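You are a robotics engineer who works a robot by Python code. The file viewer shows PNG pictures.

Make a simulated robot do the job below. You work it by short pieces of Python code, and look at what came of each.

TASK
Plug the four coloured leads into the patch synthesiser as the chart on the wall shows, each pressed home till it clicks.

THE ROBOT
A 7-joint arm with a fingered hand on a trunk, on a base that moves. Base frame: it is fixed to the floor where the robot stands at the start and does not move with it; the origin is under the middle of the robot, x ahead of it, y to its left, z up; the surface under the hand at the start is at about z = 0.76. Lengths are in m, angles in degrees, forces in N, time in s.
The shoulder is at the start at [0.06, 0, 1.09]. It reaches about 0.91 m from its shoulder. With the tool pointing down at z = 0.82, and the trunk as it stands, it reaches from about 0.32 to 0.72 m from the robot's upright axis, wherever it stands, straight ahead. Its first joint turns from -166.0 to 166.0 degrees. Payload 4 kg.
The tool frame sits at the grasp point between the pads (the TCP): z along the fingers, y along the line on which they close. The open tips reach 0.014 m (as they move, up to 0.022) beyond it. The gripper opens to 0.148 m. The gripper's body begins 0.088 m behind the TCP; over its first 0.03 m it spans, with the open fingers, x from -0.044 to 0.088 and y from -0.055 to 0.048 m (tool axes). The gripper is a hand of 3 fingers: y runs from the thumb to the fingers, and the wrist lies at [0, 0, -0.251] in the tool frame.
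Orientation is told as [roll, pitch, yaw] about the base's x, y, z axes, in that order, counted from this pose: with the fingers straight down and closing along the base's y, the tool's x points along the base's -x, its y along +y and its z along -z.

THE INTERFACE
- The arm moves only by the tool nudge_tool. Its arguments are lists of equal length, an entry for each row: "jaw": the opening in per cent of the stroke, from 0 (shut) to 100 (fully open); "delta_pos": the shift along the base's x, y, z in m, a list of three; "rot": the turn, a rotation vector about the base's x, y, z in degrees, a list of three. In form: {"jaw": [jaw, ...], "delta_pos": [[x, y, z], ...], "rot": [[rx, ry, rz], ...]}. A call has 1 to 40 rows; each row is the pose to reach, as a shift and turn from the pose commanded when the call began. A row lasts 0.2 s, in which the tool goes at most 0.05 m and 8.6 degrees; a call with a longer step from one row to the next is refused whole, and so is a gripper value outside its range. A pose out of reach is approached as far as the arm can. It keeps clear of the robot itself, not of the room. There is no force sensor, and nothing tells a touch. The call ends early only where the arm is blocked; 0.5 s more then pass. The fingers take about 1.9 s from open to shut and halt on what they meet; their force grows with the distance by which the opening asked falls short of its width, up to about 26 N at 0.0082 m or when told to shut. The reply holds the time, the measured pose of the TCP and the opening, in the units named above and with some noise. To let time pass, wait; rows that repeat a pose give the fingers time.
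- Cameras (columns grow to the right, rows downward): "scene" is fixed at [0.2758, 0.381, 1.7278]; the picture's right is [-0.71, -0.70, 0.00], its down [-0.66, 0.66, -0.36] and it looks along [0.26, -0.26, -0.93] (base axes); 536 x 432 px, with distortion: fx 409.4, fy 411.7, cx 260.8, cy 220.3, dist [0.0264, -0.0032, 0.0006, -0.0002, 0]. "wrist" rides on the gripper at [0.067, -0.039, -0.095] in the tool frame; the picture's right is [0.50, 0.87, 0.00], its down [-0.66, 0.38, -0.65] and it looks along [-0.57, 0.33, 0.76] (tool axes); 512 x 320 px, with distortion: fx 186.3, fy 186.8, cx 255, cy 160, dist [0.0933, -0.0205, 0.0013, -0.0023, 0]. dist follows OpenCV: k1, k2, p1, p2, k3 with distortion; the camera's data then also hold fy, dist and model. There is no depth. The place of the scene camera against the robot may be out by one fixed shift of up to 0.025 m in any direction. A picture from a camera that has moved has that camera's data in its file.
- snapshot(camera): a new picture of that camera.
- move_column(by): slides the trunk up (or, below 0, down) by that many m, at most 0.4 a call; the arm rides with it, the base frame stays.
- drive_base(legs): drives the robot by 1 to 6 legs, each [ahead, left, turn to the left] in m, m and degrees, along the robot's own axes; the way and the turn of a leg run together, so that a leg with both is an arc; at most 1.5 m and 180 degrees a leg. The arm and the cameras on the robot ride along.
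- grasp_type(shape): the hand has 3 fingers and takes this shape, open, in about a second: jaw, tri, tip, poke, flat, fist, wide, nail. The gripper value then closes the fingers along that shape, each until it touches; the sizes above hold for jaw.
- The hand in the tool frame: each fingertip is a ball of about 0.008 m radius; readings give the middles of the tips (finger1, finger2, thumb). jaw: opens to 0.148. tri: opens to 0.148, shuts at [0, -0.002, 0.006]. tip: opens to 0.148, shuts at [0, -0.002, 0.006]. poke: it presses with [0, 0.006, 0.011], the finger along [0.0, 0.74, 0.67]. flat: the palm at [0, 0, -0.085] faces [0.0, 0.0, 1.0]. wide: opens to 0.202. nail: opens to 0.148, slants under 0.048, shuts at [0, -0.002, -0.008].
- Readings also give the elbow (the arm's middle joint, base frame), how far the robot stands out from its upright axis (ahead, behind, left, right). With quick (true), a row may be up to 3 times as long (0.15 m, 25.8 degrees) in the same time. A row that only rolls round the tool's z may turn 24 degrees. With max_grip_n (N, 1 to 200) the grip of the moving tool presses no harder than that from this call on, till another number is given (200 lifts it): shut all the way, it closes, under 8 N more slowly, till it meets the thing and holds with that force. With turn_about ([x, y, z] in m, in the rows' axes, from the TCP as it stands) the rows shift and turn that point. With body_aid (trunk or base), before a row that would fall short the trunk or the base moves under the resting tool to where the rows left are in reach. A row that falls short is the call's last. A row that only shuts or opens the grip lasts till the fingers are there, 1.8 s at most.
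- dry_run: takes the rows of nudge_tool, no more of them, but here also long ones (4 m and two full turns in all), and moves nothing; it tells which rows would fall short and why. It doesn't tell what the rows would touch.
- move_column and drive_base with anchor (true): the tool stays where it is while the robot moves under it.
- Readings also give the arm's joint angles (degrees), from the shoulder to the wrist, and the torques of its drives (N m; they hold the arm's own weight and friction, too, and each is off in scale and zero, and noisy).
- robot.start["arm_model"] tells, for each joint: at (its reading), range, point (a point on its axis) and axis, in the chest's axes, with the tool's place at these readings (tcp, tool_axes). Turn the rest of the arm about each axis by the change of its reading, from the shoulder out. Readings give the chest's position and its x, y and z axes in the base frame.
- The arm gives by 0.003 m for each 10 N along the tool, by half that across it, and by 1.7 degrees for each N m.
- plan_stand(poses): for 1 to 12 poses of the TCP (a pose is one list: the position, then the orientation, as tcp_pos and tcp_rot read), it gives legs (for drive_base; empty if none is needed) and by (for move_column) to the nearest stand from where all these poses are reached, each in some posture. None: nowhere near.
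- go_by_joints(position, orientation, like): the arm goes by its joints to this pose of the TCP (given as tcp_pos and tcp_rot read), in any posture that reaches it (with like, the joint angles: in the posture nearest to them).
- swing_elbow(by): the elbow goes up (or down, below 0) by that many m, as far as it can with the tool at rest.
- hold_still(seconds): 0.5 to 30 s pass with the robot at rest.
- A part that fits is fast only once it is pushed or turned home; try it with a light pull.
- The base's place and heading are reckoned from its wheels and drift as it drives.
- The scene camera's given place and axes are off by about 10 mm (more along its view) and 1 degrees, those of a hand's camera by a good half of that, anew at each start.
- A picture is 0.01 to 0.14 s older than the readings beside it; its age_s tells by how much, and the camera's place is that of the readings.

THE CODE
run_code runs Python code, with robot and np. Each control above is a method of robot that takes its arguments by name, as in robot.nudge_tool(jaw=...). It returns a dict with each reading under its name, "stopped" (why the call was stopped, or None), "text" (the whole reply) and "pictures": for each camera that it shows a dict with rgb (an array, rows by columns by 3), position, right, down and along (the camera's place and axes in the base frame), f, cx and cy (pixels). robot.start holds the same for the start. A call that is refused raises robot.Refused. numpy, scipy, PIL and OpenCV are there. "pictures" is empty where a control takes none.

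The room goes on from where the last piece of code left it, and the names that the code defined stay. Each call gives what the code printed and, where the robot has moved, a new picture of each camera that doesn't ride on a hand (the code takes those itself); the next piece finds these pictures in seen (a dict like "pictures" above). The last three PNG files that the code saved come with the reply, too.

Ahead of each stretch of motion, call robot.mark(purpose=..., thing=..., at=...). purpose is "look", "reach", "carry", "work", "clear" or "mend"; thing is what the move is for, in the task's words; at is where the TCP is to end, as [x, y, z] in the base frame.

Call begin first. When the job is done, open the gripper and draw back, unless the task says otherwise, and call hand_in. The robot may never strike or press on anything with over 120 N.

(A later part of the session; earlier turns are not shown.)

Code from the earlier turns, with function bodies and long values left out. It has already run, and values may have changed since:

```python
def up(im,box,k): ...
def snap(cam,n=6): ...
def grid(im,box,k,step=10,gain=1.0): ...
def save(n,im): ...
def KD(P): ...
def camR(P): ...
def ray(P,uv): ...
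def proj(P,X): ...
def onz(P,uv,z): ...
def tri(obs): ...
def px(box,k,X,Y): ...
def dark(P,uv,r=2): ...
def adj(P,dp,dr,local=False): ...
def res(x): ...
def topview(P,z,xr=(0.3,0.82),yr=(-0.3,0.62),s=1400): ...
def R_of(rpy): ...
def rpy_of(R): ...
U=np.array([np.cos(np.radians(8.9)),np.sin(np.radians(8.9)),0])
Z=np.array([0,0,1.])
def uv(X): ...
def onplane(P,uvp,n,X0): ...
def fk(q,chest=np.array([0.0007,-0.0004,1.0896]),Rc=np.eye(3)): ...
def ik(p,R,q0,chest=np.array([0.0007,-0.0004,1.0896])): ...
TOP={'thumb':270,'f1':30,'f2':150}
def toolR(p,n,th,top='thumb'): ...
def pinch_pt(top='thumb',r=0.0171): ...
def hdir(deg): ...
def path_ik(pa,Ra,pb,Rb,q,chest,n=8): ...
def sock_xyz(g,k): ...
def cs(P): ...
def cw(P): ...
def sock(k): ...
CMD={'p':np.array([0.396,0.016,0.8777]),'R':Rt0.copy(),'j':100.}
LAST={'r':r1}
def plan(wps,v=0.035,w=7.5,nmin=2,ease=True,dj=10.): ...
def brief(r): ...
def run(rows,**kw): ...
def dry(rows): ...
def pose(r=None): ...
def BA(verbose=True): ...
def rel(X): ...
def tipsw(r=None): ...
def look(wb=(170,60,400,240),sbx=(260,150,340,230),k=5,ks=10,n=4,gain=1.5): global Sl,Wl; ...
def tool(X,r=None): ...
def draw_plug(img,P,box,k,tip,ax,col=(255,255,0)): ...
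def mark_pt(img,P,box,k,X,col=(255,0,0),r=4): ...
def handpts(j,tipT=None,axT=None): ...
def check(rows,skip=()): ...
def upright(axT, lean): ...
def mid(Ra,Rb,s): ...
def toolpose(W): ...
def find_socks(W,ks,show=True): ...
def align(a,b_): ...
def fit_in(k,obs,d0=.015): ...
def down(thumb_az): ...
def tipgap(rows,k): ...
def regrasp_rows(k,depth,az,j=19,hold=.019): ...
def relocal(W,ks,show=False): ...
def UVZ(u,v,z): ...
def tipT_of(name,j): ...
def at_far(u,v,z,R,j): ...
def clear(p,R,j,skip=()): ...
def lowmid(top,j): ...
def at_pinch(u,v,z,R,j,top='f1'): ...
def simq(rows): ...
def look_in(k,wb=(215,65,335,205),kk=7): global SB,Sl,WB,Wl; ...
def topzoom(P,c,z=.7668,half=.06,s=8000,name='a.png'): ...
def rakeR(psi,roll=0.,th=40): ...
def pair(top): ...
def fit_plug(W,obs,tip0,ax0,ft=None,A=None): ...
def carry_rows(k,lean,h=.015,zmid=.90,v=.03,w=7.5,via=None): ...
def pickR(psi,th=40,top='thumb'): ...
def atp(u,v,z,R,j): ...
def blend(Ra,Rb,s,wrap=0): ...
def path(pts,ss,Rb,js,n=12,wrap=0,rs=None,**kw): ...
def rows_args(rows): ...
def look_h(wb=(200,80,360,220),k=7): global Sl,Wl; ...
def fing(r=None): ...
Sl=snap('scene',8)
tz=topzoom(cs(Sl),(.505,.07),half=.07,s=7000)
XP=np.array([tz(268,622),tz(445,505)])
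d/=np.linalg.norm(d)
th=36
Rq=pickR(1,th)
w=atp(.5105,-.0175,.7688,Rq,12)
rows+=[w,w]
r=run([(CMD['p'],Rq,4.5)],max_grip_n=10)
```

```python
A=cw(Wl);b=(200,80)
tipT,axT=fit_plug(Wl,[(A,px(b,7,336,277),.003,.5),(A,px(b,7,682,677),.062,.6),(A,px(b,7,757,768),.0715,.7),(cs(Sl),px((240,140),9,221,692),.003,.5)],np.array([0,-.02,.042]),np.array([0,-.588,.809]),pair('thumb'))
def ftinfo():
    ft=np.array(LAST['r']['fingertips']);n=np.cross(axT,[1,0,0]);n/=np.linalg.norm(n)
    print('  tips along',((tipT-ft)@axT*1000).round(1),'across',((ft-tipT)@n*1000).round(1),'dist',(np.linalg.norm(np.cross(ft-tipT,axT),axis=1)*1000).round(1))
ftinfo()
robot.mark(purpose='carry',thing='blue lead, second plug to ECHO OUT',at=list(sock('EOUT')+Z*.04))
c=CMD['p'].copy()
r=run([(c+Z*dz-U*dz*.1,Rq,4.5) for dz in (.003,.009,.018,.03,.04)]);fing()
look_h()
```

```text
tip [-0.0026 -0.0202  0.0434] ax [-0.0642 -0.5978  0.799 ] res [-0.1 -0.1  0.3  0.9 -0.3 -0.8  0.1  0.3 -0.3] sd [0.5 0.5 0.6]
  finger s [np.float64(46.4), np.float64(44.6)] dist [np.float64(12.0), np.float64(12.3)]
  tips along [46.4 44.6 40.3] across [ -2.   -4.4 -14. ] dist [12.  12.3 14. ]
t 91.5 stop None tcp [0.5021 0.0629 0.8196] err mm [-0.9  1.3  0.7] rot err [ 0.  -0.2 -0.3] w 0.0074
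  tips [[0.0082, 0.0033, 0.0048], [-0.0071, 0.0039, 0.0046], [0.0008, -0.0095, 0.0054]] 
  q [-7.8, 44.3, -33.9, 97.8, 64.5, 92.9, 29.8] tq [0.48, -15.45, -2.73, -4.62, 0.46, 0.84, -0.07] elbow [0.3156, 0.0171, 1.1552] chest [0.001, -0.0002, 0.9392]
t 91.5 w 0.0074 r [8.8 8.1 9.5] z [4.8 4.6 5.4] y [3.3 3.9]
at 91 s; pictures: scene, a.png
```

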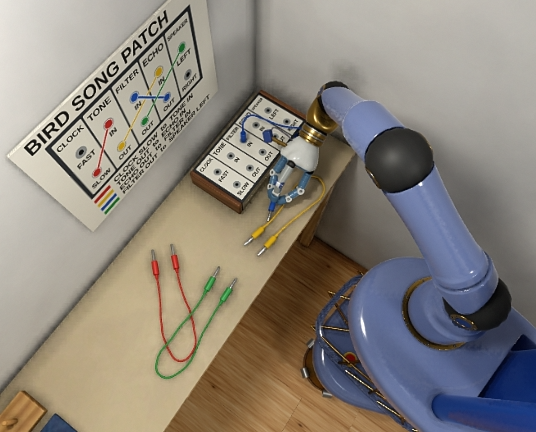

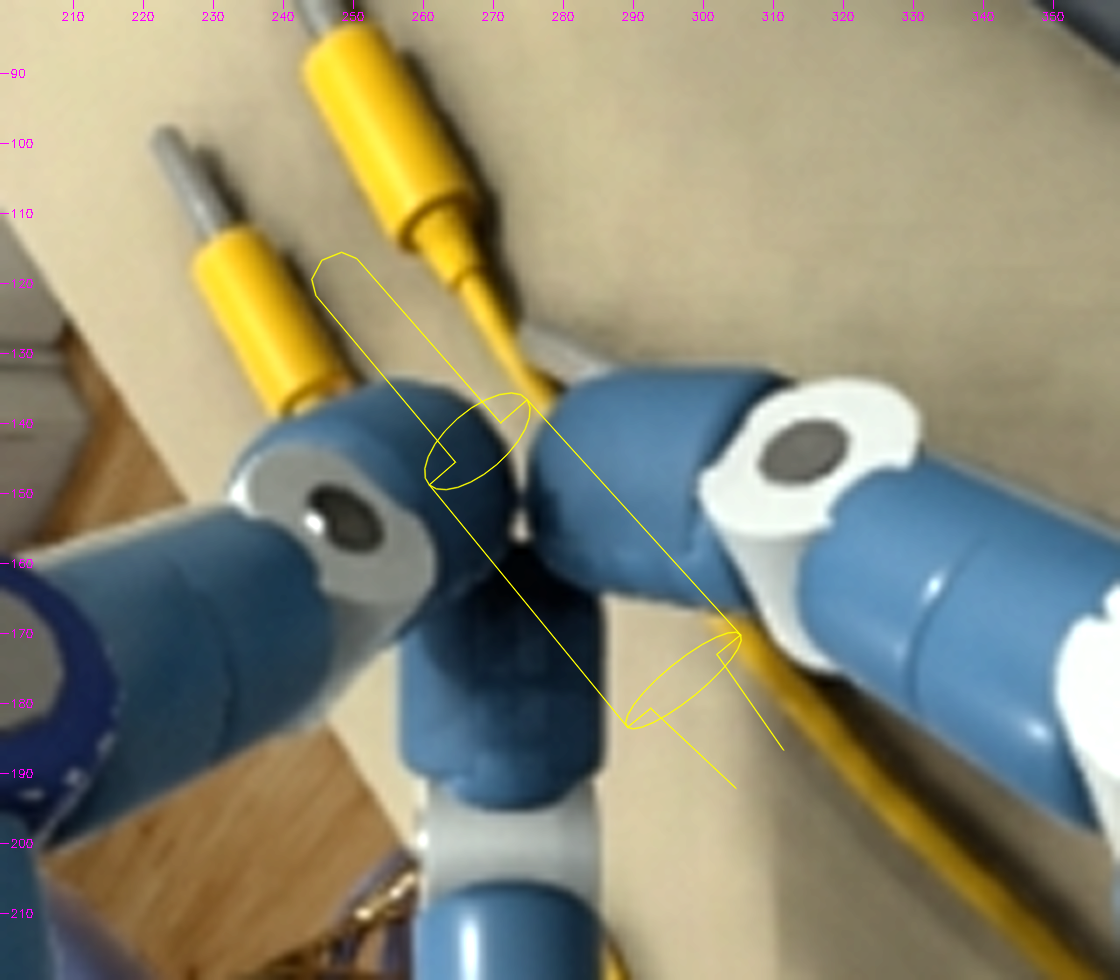

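```python
Sl=snap('scene',8)
tz=topzoom(cs(Sl),(.505,.06),half=.08,s=6000)
save('b.png',grid(Wl['rgb'],(0,0,512,320),2.5,step=20,gain=1.3))
```

```text
at 91 s; pictures: a.png, b.png
```

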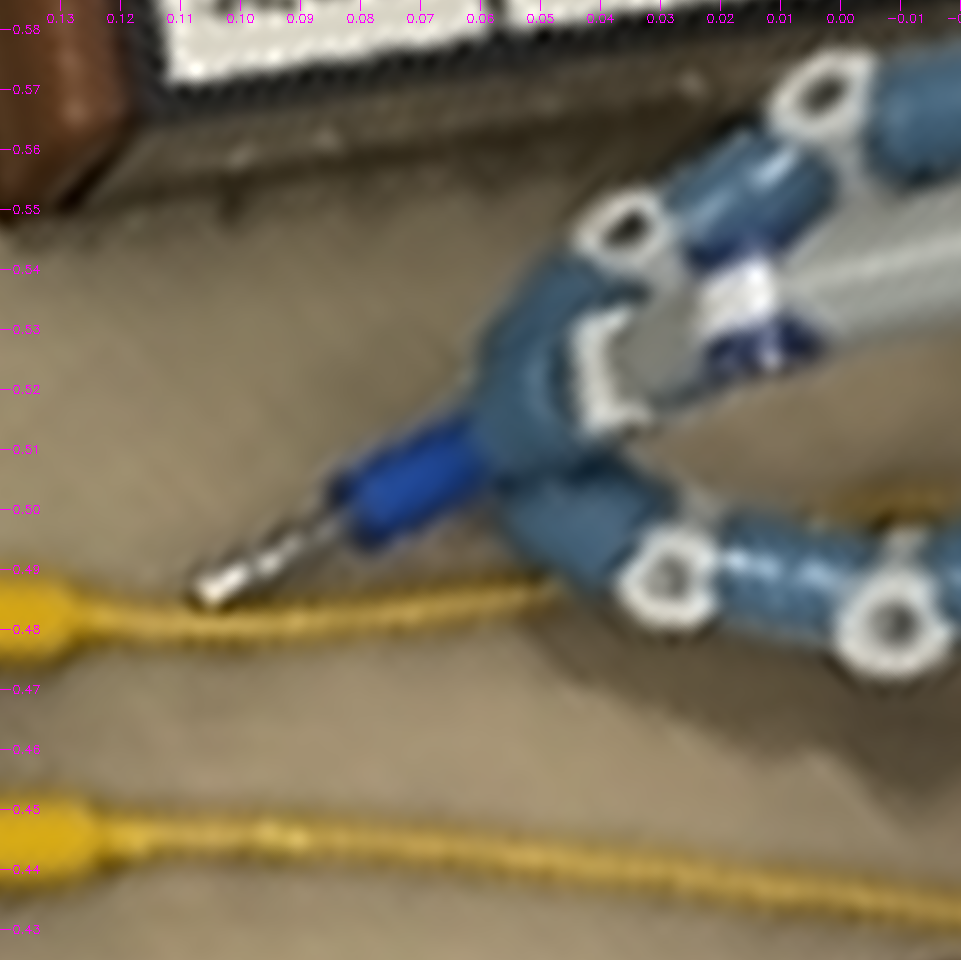

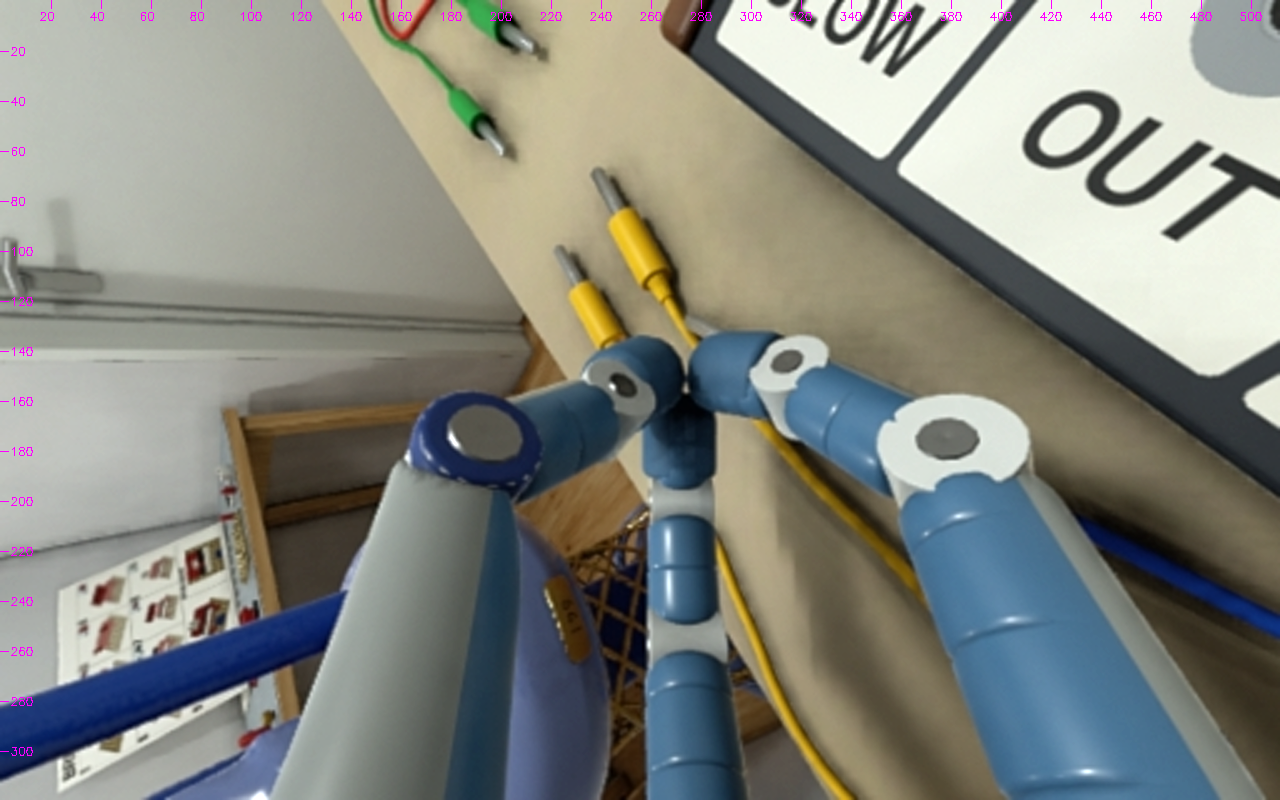

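```python
th=41
rows=[atp(.509,-.0135,.802,pickR(2,38),20),atp(.511,-.013,.788,pickR(3,40),20),atp(.5112,-.013,.776,pickR(4,th),20),atp(.511,-.013,.7705,pickR(4,th),20),atp(.5095,-.013,.7695,pickR(2,th),16)]
Rq=pickR(1,th);pz=atp(.5085,-.013,.7678,Rq,9)[0]
rows+=[(pz,Rq,11.),(pz,Rq,6.)];check(rows)
robot.mark(purpose='mend',thing='blue lead, second plug slipped back on the table',at=list(pz))
r=run(rows,max_grip_n=4);fing();print(uv(tipsw()))
look(wb=(200,80,360,220),sbx=(240,140,330,230),k=7,ks=9,n=1,gain=1.6)
```

```text
rows 7 {'table': (-2, 5, 0), 'back': (152, 1, 21), 'right': (28, 0, 20), 'box': (1, 1, 3), 'FIN': (65, 5, 21)}
t 98.2 stop None tcp [0.504  0.0671 0.7766] err mm [-0.3  0.6 -0.3] rot err [ 0.2  0.2 -0. ] w 0.0135
  tips [[0.0128, 0.0065, 0.0052], [-0.0138, 0.0028, 0.0047], [-0.0006, -0.0098, 0.0045]] 
  q [-10.6, 47.4, -34.8, 98.6, 65.5, 87.4, 27.9] tq [-0.06, -15.71, -2.99, -3.93, 0.44, 0.52, -0.06] elbow [0.329, 0.0307, 1.1439] chest [0.0009, -0.0002, 0.9389]
t 98.2 w 0.0135 r [14.4 14.1  9.8] z [5.2 4.7 4.5] y [6.5 2.8]
[[ 0.5211 -0.0122  0.7682]
 [ 0.4945 -0.0097  0.7715]
 [ 0.5079 -0.0019  0.7811]]
at 98 s; pictures: scene, a.png, b.png
```

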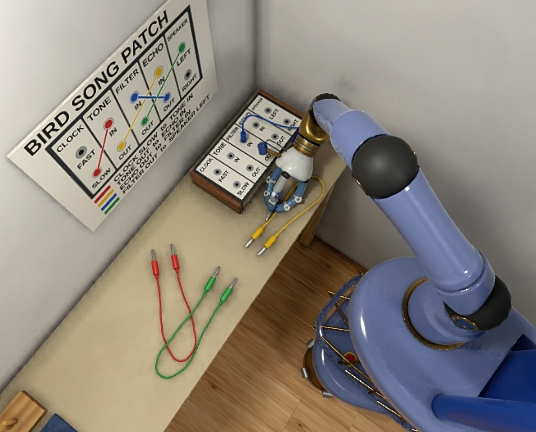

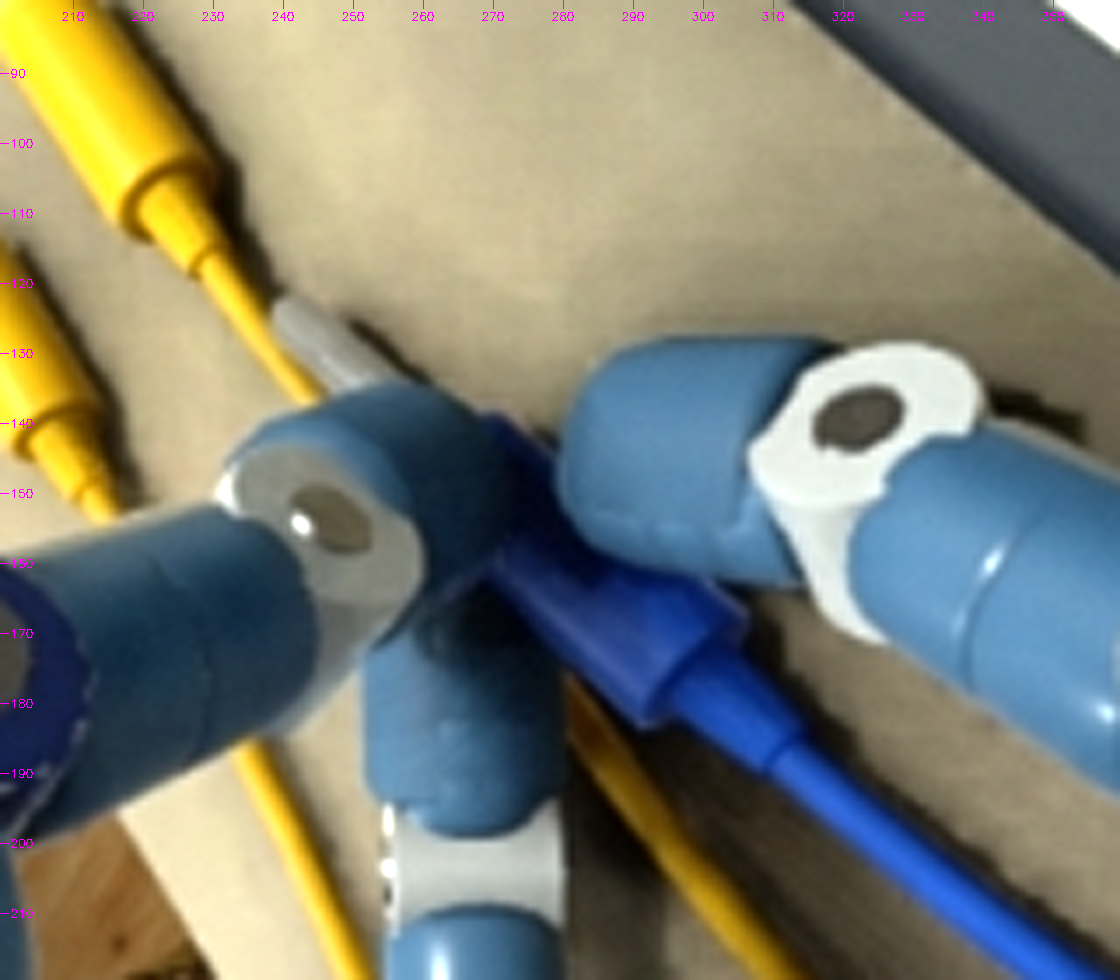

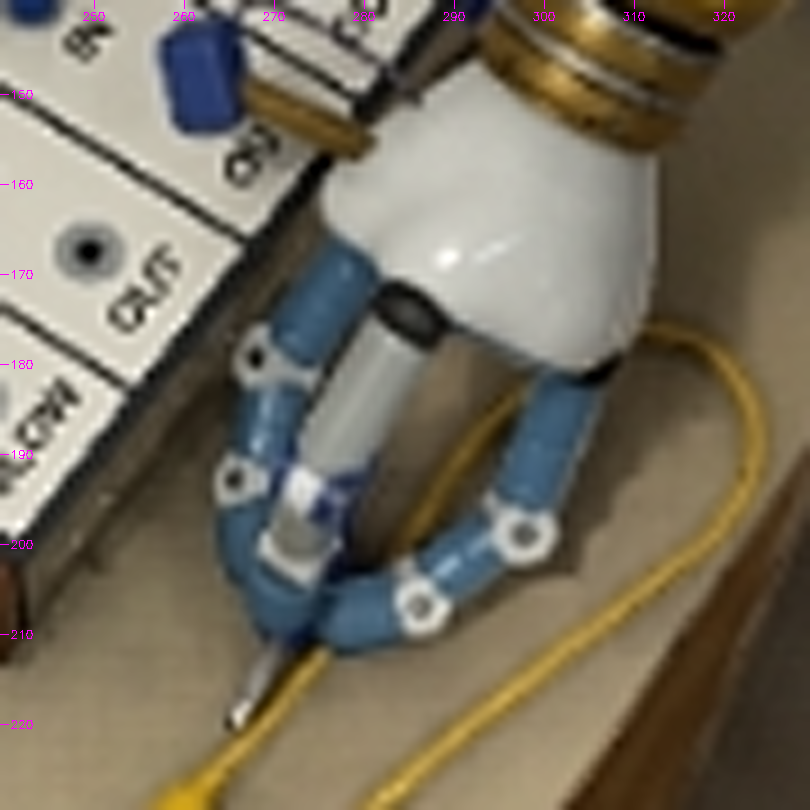

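```python
A=cw(Wl);b=(200,80);p,R=toolpose(Wl)
Y=uv(onz(A,[px(b,7,*q) for q in [(225,280),(300,385),(590,720),(680,845),(780,965)]],.7623));print(Y)
X=onz(A,[px(b,7,*q) for q in [(298,323),(697,670)]],.7668);print(uv(X),'pic-cmd',uv(p-CMD['p']))
uc=np.interp(-.012,Y[::-1,1],Y[::-1,0]);up_=np.interp(-.012,uv(X)[::-1,1],uv(X)[::-1,0]);print(uc,up_)
sh=np.clip(uc-up_,-.02,-.008)
c=CMD['p'].copy();Rq2=pickR(-4,th)
def rot_about(c,Ra,Rb,j=6): return c+Ra@lowmid('thumb',9)-Rb@lowmid('thumb',9)
c2=rot_about(c,Rq,Rq2)+U*sh
rows=[(c+Z*.003,Rq,6.),(c+Z*.007+U*sh*.2,Rq,6.),((c+c2)/2+Z*.0075+U*sh*.2,pickR(-2,th),6.),(c2+Z*.006,Rq2,6.),(c2+Z*.002,Rq2,6.),(c2-Z*.002,Rq2,6.)];check(rows)
robot.mark(purpose='mend',thing='blue lead, seating its plug between the fingertips',at=list(rows[-1][0]))
r=run(rows);fing();print(uv(tipsw()))
look(wb=(200,80,360,220),sbx=(240,140,330,230),k=7,ks=9,n=1,gain=1.6)
```

```text
[[ 0.4948  0.0451  0.7623]
 [ 0.4938  0.0279  0.7623]
 [ 0.4961 -0.0233  0.7623]
 [ 0.4951 -0.0379  0.7623]
 [ 0.4954 -0.0513  0.7623]]
[[ 0.502   0.0292  0.7668]
 [ 0.5116 -0.0282  0.7668]] pic-cmd [ 0.0004  0.     -0.001 ]
0.4955754521452464 0.5089030533510083
rows 6 {'table': (-3, 5, 0), 'back': (152, 0, 21), 'right': (34, 0, 20), 'box': (5, 0, 3), 'FIN': (66, 0, 21)}
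t 99.9 stop None tcp [0.4918 0.0634 0.7758] err mm [ 0.7 -1.   0.9] rot err [ 0.2 -0.1 -0.1] w 0.0138
  tips [[0.0126, 0.0038, 0.0047], [-0.0116, 0.0032, 0.0037], [-0.0002, -0.0113, 0.0038]] 
  q [-10.3, 47.7, -34.3, 97.8, 62.2, 88.9, 25.2] tq [-0.59, -13.37, -2.73, -2.65, -0.32, 0.03, -0.08] elbow [0.3268, 0.0295, 1.1416] chest [0.0009, -0.0002, 0.939]
t 99.9 w 0.0138 r [13.2 12.  11.3] z [4.7 3.7 3.8] y [3.8 3.2]
[[ 0.5082 -0.0115  0.7699]
 [ 0.4841 -0.0135  0.7709]
 [ 0.4948 -0.0032  0.7819]]
at 100 s; pictures: scene, a.png, b.png
```

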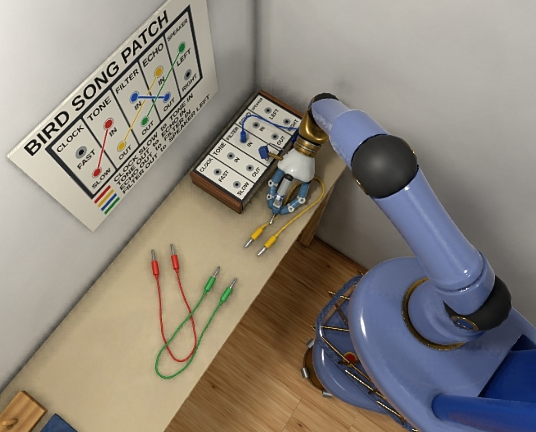

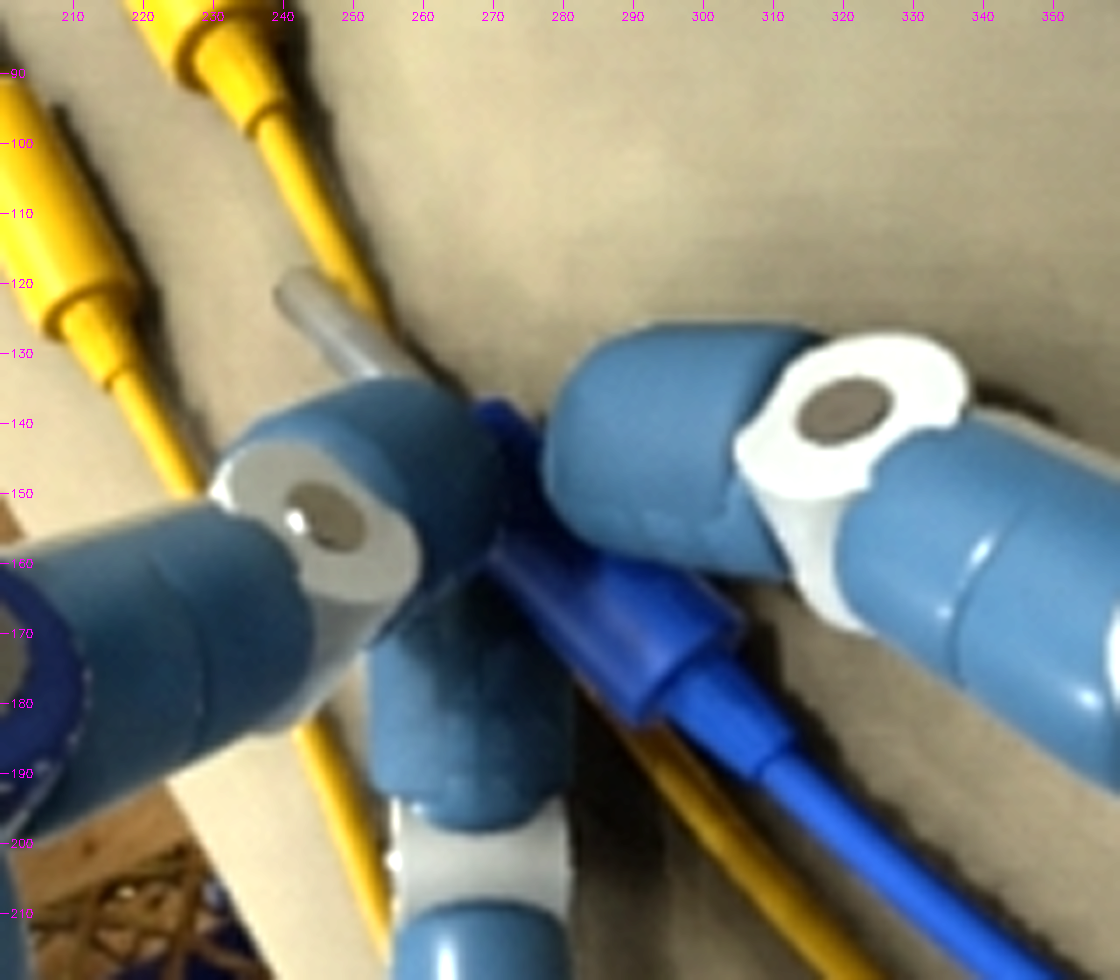

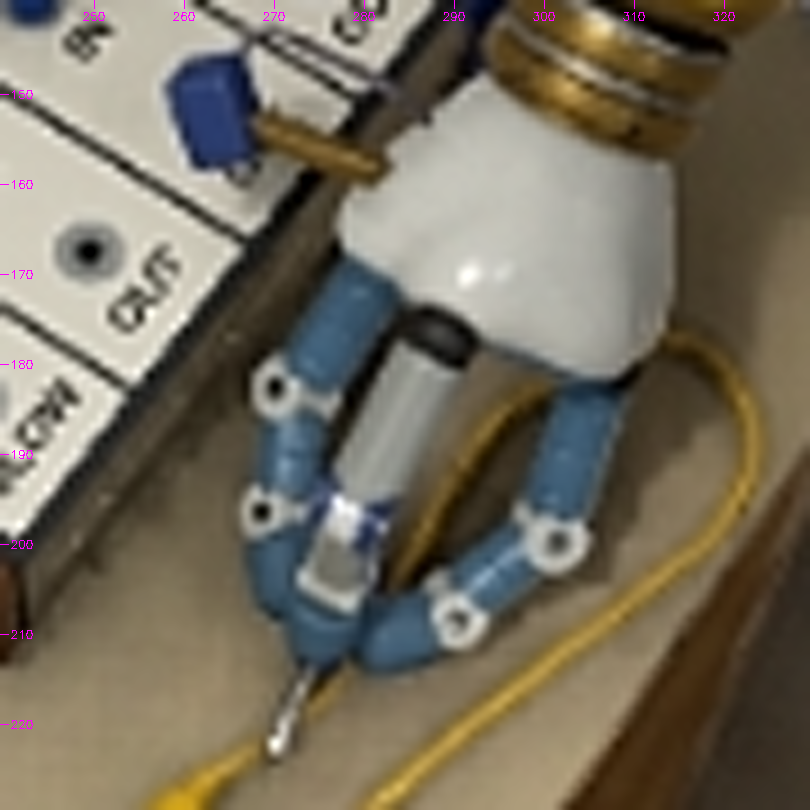

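```python
A=cw(Wl);b=(200,80);p,R=toolpose(Wl)
tipT,axT=fit_plug(Wl,[(A,px(b,7,300,291),.003,.5),(A,px(b,7,693,667),.062,.6),(A,px(b,7,773,757),.0715,.7),(cs(Sl),px((240,140),9,279,741),.003,.5)],np.array([-.005,-.022,.041]),np.array([-.1,-.65,.75])/np.linalg.norm([-.1,-.65,.75]),pair('thumb'));ftinfo()
print(uv(p+R@tipT),uv(p+R@(tipT-axT*.062)),uv(p+np.array(LAST['r']['fingertips'])@R.T))
print(uv(onz(A,[px(b,7,*q) for q in [(310,205),(375,325),(640,745),(720,840),(850,970)]],.7623)))
im=grid(Wl['rgb'],(200,80,360,220),7,gain=1.6);draw_plug(im,A,b,7,p+R@tipT,R@axT);mark_pt(im,A,b,7,p+np.array(LAST['r']['fingertips'])@R.T);save('a.png',im)
```

```text
tip [-0.0048 -0.0235  0.0402] ax [-0.1186 -0.6545  0.7467] res [-0.   0.2 -0.1  1.5  0.  -1.2 -1.1  0.6 -0.4] sd [0.5 0.5 0.6]
  finger s [np.float64(46.5), np.float64(44.0)] dist [np.float64(12.3), np.float64(12.7)]
  tips along [46.5 44.  35.7] across [ -2.8  -3.9 -14.8] dist [12.3 12.7 14.8]
[0.4883 0.033  0.7673] [ 0.4997 -0.0279  0.7668] [[ 0.5086 -0.0105  0.7698]
 [ 0.4845 -0.0125  0.7709]
 [ 0.4952 -0.0022  0.7818]]
[[ 0.4931  0.039   0.7623]
 [ 0.491   0.023   0.7623]
 [ 0.4876 -0.0294  0.7623]
 [ 0.4888 -0.0407  0.7623]
 [ 0.492  -0.0555  0.7623]]
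at 100 s; pictures: a.png
```

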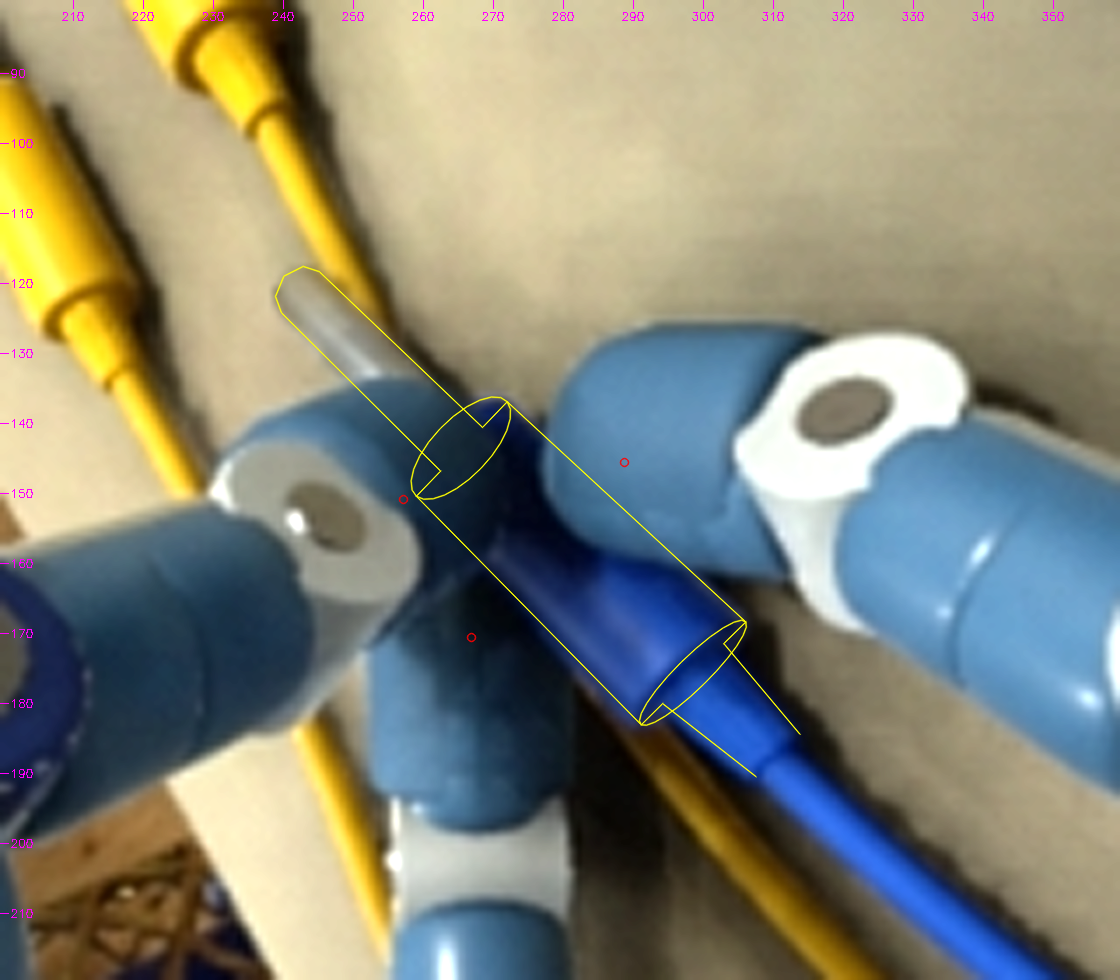

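```python
c=CMD['p']+Z*.002;Rq3=pickR(-16,44)
c3=atp(.4955,-.012,.7690,Rq3,9)[0]
wps=[(c-U*.028,Rq2,6.),(c-U*.026+Z*.008,Rq2,6.),(c3+Z*.006,Rq3,6.),(c3+Z*.001,Rq3,6.)]
rows=plan(wps,v=.009,w=6,ease=False)+[(c3+Z*.001,Rq3,17.)];check(rows)
robot.mark(purpose='mend',thing='blue lead, clearing the yellow cord from beside its plug',at=list(c3))
r=run(rows);fing();print(uv(tipsw()))
look(wb=(180,60,380,240),sbx=(240,140,330,250),k=5,ks=8,n=2,gain=1.6)
```

```text
rows 9 {'table': (-3, 0, 0), 'back': (156, 7, 21), 'right': (35, 3, 20), 'box': (4, 8, 3), 'FIN': (83, 7, 21)}
t 102.6 stop None tcp [0.4901 0.0645 0.7791] err mm [-0.8 -1.3  0. ] rot err [ 0.   0.1 -0.2] w 0.0245
  tips [[0.0167, 0.0088, 0.0054], [-0.0175, 0.0091, 0.0055], [0.0008, -0.0206, 0.0062]] 
  q [-12.2, 49.4, -34.4, 90.8, 55.2, 92.3, 23.1] tq [0.37, -16.08, -3.57, -3.92, 0.09, 0.25, -0.06] elbow [0.3335, 0.0384, 1.1334] chest [-0.0012, -0.0002, 0.9394]
t 102.6 w 0.0245 r [18.9 19.7 20.6] z [5.4 5.5 6.2] y [8.8 9.1]
[[ 0.5108 -0.0097  0.769 ]
 [ 0.478  -0.0191  0.7688]
 [ 0.4899  0.0062  0.7896]]
at 103 s; pictures: scene, a.png, b.png
```

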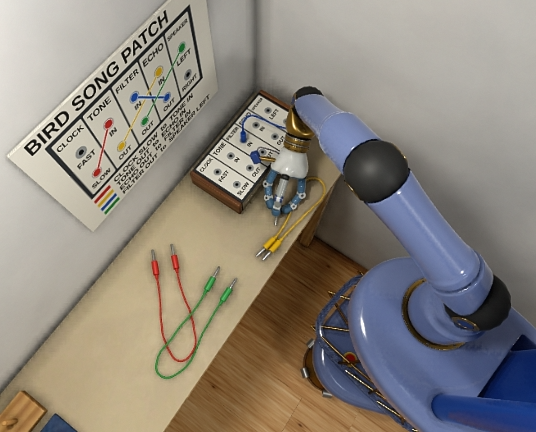

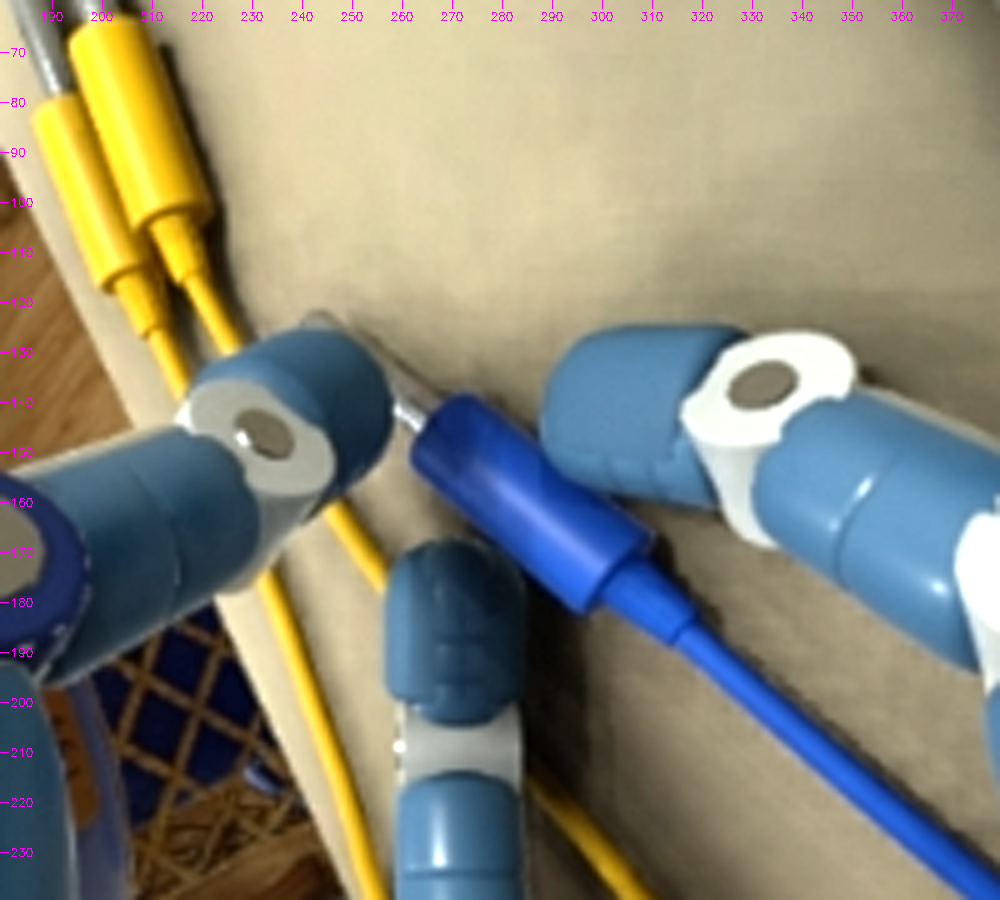

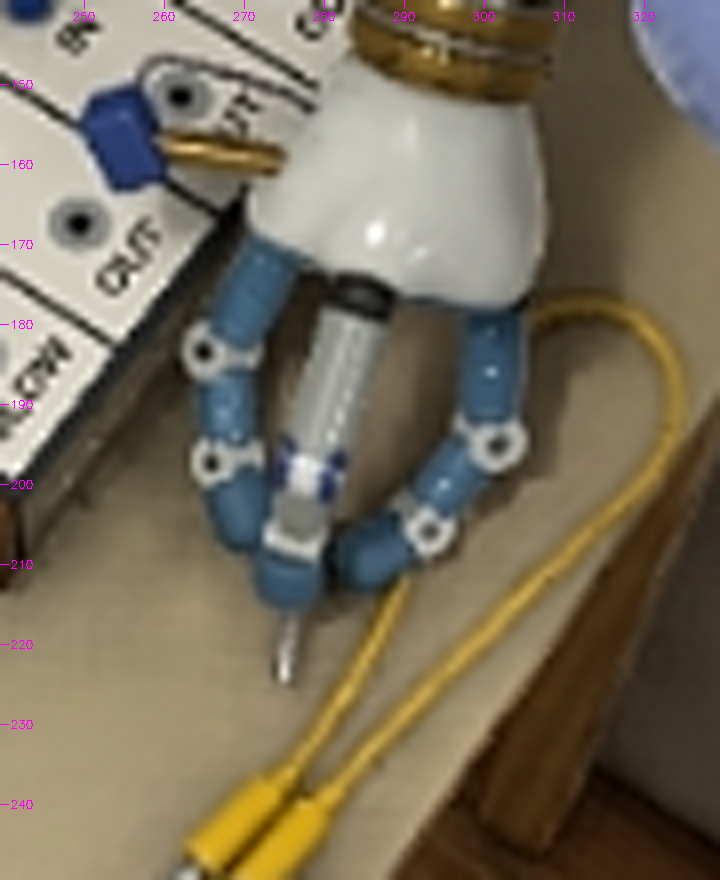

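```python
import inspect
look(wb=(180,60,380,220),sbx=(230,150,350,270),k=5,ks=8)
print(tipsw(),[uv(t) for t in tipsw()])
```

```text
[[0.5062 0.0695 0.769 ]
 [0.4752 0.055  0.7688]
 [0.483  0.0819 0.7896]] [array([ 0.5108, -0.0097,  0.769 ]), array([ 0.478 , -0.0191,  0.7688]), array([0.4899, 0.0062, 0.7896])]
at 103 s; pictures: a.png, b.png
```

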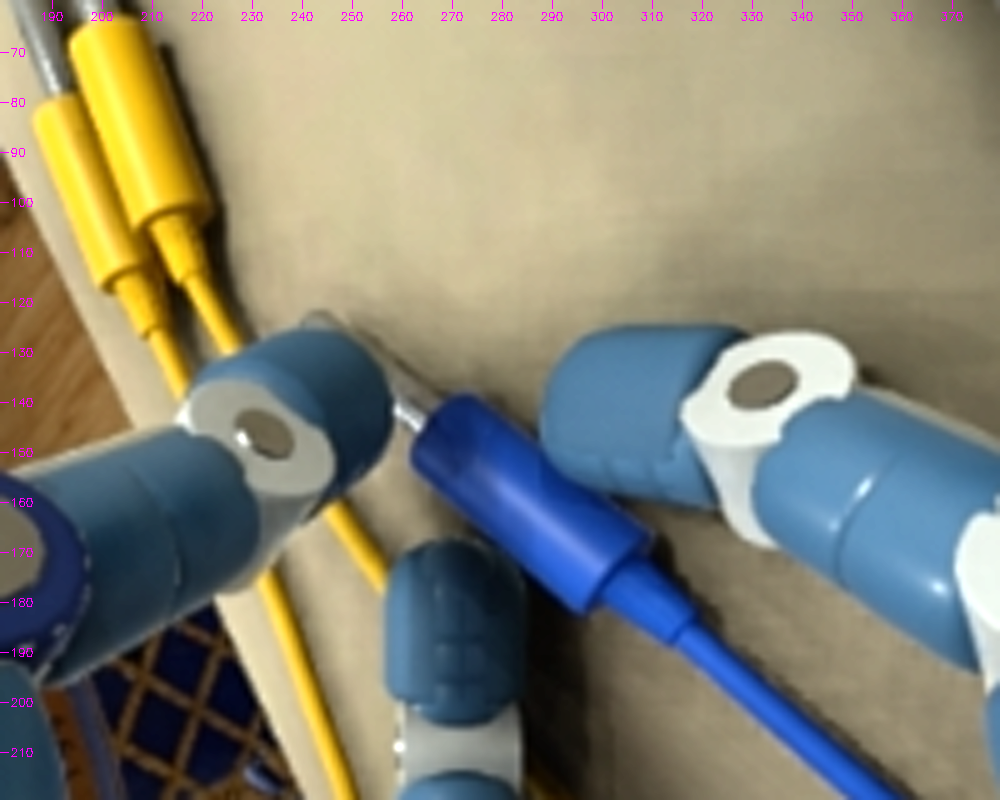

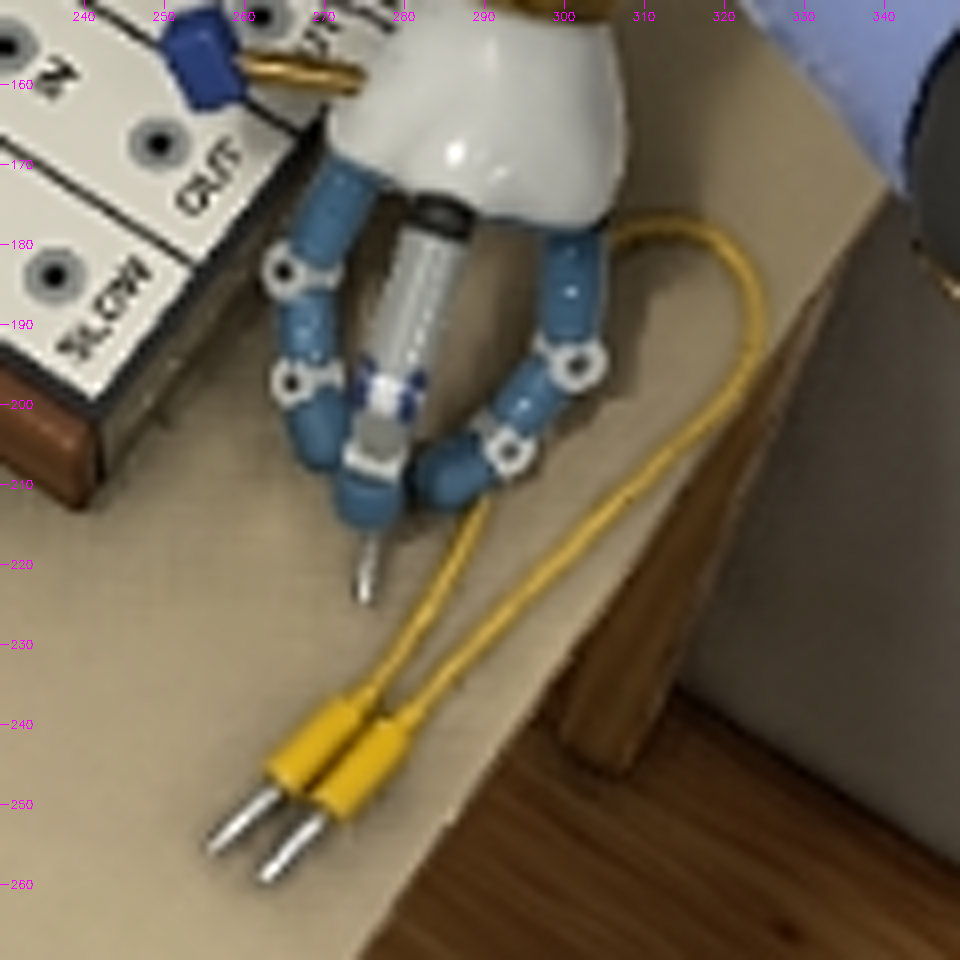

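```python
W=cw(Wl);S=cs(Sl)
for nm,(X,Y) in dict(tip=(318,320),front=(447,432),rear=(617,572),relief=(685,625),cord=(880,795)).items():
    print(nm,uv(onz(W,px((180,60),5,X,Y),.7668 if nm!='cord' else .763)).round(4))
for X,Y in [(228,340),(335,508),(378,578),(540,790)]:
    print('ycord',uv(onz(W,px((180,60),5,X,Y),.7625)).round(4))
print('scene tip',uv(onz(S,px((230,150),8,364,598),.7668)))
for X,Y in [(375,680),(420,630),(460,560),(483,505)]:
    print('ycord s',uv(onz(S,px((230,150),8,X,Y),.7625)).round(4))
for X,Y in [(212,850),(283,782),(353,712),(265,878),(333,806),(398,733)]:
    print('yplug s',uv(onz(S,px((230,150),8,X,Y),.7668)).round(4))
print(TOP)
```

```text
tip [[0.4784 0.0262 0.7668]]
front [[0.4901 0.0005 0.7668]]
rear [[ 0.5034 -0.027   0.7668]]
relief [[ 0.5081 -0.0361  0.7668]]
cord [[ 0.517  -0.0613  0.763 ]]
ycord [[0.4554 0.0368 0.7625]]
ycord [[0.4607 0.0016 0.7625]]
ycord [[ 0.4625 -0.012   0.7625]]
ycord [[ 0.473  -0.0506  0.7625]]
scene tip [[0.4757 0.0273 0.7668]]
ycord s [[0.4588 0.0457 0.7625]]
ycord s [[0.4566 0.0245 0.7625]]
ycord s [[ 0.4592 -0.0015  0.7625]]
ycord s [[ 0.4635 -0.0207  0.7625]]
yplug s [[0.4679 0.1187 0.7668]]
yplug s [[0.4626 0.0894 0.7668]]
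yplug s [[0.4578 0.0593 0.7668]]
yplug s [[0.4501 0.1167 0.7668]]
yplug s [[0.4462 0.0869 0.7668]]
yplug s [[0.4431 0.0569 0.7668]]
{'thumb': 270, 'f1': 30, 'f2': 150}
at 103 s; pictures: none, as the robot has not moved
```

```python
Rq4=pickR(-23,44)
c4=atp(.4972,-.0140,.7685,Rq4,9)[0]
print(CMD['p'],c4,(c4-CMD['p'])*1000)
rows=[(c4+Z*.002,Rq4,17),(c4,Rq4,16),(c4,Rq4,15)]
check(rows+[(c4,Rq4,9)])
for p,R,j in rows+[(c4,Rq4,11.8)]:
    print([uv(p+R@tipT_of(n,j)).round(4) for n in ('f1','f2')])
print(np.array(LAST['r']['fingertips']), LAST['r']['tcp_pos'])
```

```text
[0.4909 0.0658 0.7791] [0.4928 0.0641 0.7776] [ 1.867  -1.7789 -1.5   ]
rows 4 {'table': (-3, 1, 0), 'back': (139, 0, 20), 'right': (57, 0, 20), 'box': (-1, 0, 3), 'FIN': (77, 1, 18)}
[array([ 0.5144, -0.0089,  0.7684]), array([ 0.4816, -0.0229,  0.7684])]
[array([ 0.5137, -0.0089,  0.7666]), array([ 0.4821, -0.0224,  0.7666])]
[array([ 0.513 , -0.009 ,  0.7669]), array([ 0.4826, -0.0219,  0.7669])]
[array([ 0.5108, -0.009 ,  0.7678]), array([ 0.4841, -0.0203,  0.7678])]
[[ 0.0167  0.0088  0.0054]
 [-0.0175  0.0091  0.0055]
 [ 0.0008 -0.0206  0.0062]] [0.4901, 0.0645, 0.7791]
at 103 s; pictures: none, as the robot has not moved
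```

```python
for psi in (-16,-18,-20):
    Rq4=pickR(psi,44);c4=atp(.4962,-.0135,.7685,Rq4,9)[0]
    for j in (15,12): check([(c4,Rq4,j)])
    print([uv(c4+Rq4@tipT_of(n,15)).round(4) for n in ('f1','f2')])
check([(CMD['p'],CMD['R'],17)])
print([uv(CMD['p']+CMD['R']@tipT_of(n,17)).round(4) for n in ('f1','f2')])
```

```text
rows 1 {'table': (-2, 0, 0), 'back': (155, 0, 21), 'right': (50, 0, 20), 'box': (4, 0, 3), 'FIN': (81, 0, 21)}
rows 1 {'table': (-2, 0, 0), 'back': (155, 0, 21), 'right': (50, 0, 20), 'box': (5, 0, 3), 'FIN': (81, 0, 21)}
[array([ 0.5125, -0.0104,  0.7669]), array([ 0.4807, -0.0195,  0.7669])]
rows 1 {'table': (-2, 0, 0), 'back': (154, 0, 21), 'right': (52, 0, 20), 'box': (3, 0, 3), 'FIN': (83, 0, 21)}
rows 1 {'table': (-2, 0, 0), 'back': (154, 0, 21), 'right': (52, 0, 20), 'box': (4, 0, 3), 'FIN': (83, 0, 21)}
[array([ 0.5124, -0.0099,  0.7669]), array([ 0.4809, -0.0201,  0.7669])]
rows 1 {'table': (-2, 0, 0), 'back': (148, 0, 20), 'right': (54, 0, 20), 'box': (2, 0, 3), 'FIN': (82, 0, 18)}
rows 1 {'table': (-2, 0, 0), 'back': (148, 0, 20), 'right': (54, 0, 20), 'box': (3, 0, 3), 'FIN': (82, 0, 18)}
[array([ 0.5123, -0.0093,  0.7669]), array([ 0.4812, -0.0206,  0.7669])]
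rows 1 {'table': (-1, 0, 0), 'back': (156, 0, 21), 'right': (52, 0, 20), 'box': (4, 0, 3), 'FIN': (83, 0, 21)}
[array([ 0.5132, -0.0091,  0.7679]), array([ 0.4789, -0.0189,  0.7679])]
at 103 s; pictures: none, as the robot has not moved
```

```python
Rq4=pickR(-18,44);c4=atp(.4966,-.0132,.7688,Rq4,9)[0]
robot.mark(purpose='reach',thing='second plug of the blue lead',at=[float(x) for x in c4])
r=run([(c4,Rq4,15),(c4,Rq4,9),(c4,Rq4,9)],max_grip_n=4)
fing();print([uv(t).round(4) for t in tipsw()])
look(wb=(200,80,360,220),sbx=(250,170,320,240),k=6,ks=10)
```

```text
t 105.6 stop None tcp [0.4916 0.0647 0.7782] err mm [-0.5 -0.1  0.3] rot err [ 0.2  0.2 -0. ] w 0.016
  tips [[0.0122, 0.0061, 0.0055], [-0.0138, 0.0051, 0.0045], [0.0004, -0.0112, 0.0038]] 
  q [-11.9, 50.4, -33.9, 88.9, 54.1, 93.2, 22.4] tq [0.15, -16.89, -3.16, -4.11, 0.34, 0.73, -0.1] elbow [0.3366, 0.0384, 1.1323] chest [-0.0011, -0.0003, 0.9394]
t 105.6 w 0.016 r [13.6 14.7 11.2] z [5.5 4.5 3.8] y [6.1 5.1]
[array([ 0.5074, -0.0086,  0.77  ]), array([ 0.4826, -0.0167,  0.7714]), array([ 0.4928, -0.002 ,  0.7837])]
at 106 s; pictures: scene, a.png, b.png
```

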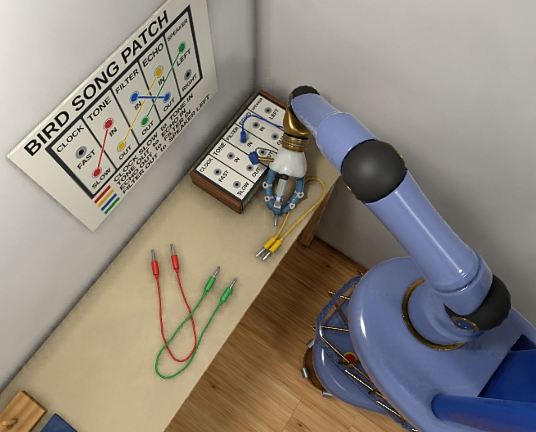

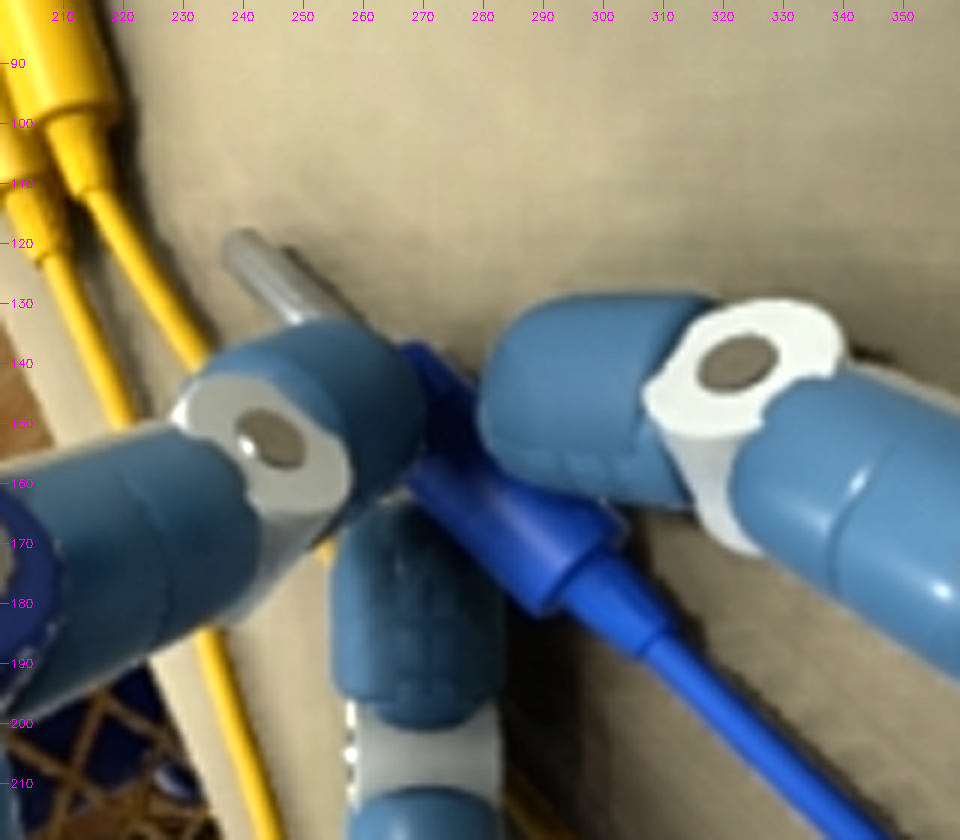

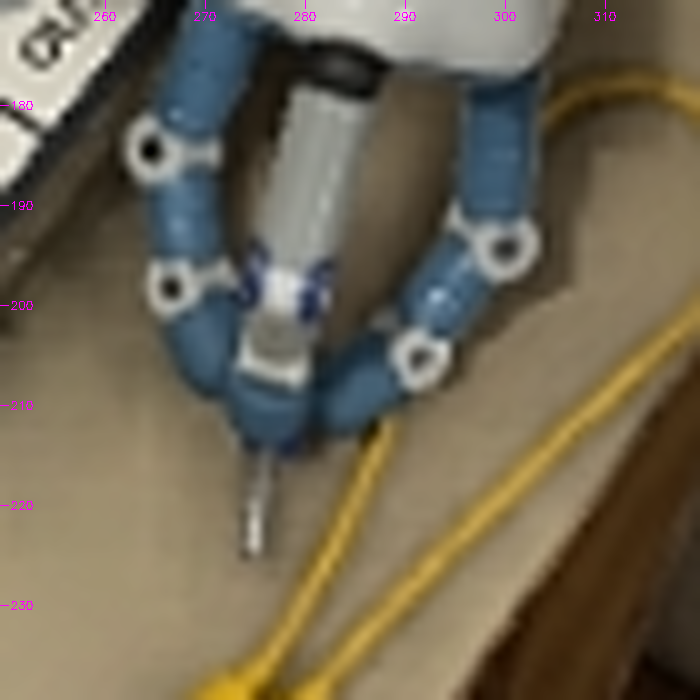

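```python
p,R=toolpose(Wl);W=cw(Wl);S=cs(Sl);wb=(200,80)
obs=[(W,px(wb,6,246,252),.003,.7),(W,px(wb,6,582,566),.062,.7),(W,px(wb,6,658,645),.0715,.7),(S,px((250,170),10,254,540),.003,.5)]
tip0=R.T@(UVZ(.4784,.028,.7668)-p);ax0=R.T@hdir(98.9+24)
tipT,axT=fit_plug(Wl,obs,tip0,ax0,pair('thumb'))
ftinfo()
for s in (0,.03,.046,.062): print(s,uv(p+R@(tipT-axT*s)).round(4))
im=grid(Wl['rgb'],(200,80,360,220),6,gain=1.5);draw_plug(im,W,wb,6,p+R@tipT,R@axT);save('a.png',im)
```

```text
tip [-0.0062 -0.0246  0.0405] ax [-0.1179 -0.6791  0.7245] res [-0.2  0.2  0.9  2.  -0.9 -1.4 -0.7  0.8 -0.6] sd [0.6 0.6 0.7]
  finger s [np.float64(48.4), np.float64(45.4)] dist [np.float64(12.8), np.float64(13.4)]
  tips along [48.4 45.4 36.5] across [ -1.5  -3.  -15.3] dist [12.8 13.4 15.5]
0 [0.4759 0.0295 0.7657]
0.03 [0.4885 0.0023 0.766 ]
0.046 [ 0.4952 -0.0122  0.7662]
0.062 [ 0.5019 -0.0268  0.7663]
at 106 s; pictures: a.png
```

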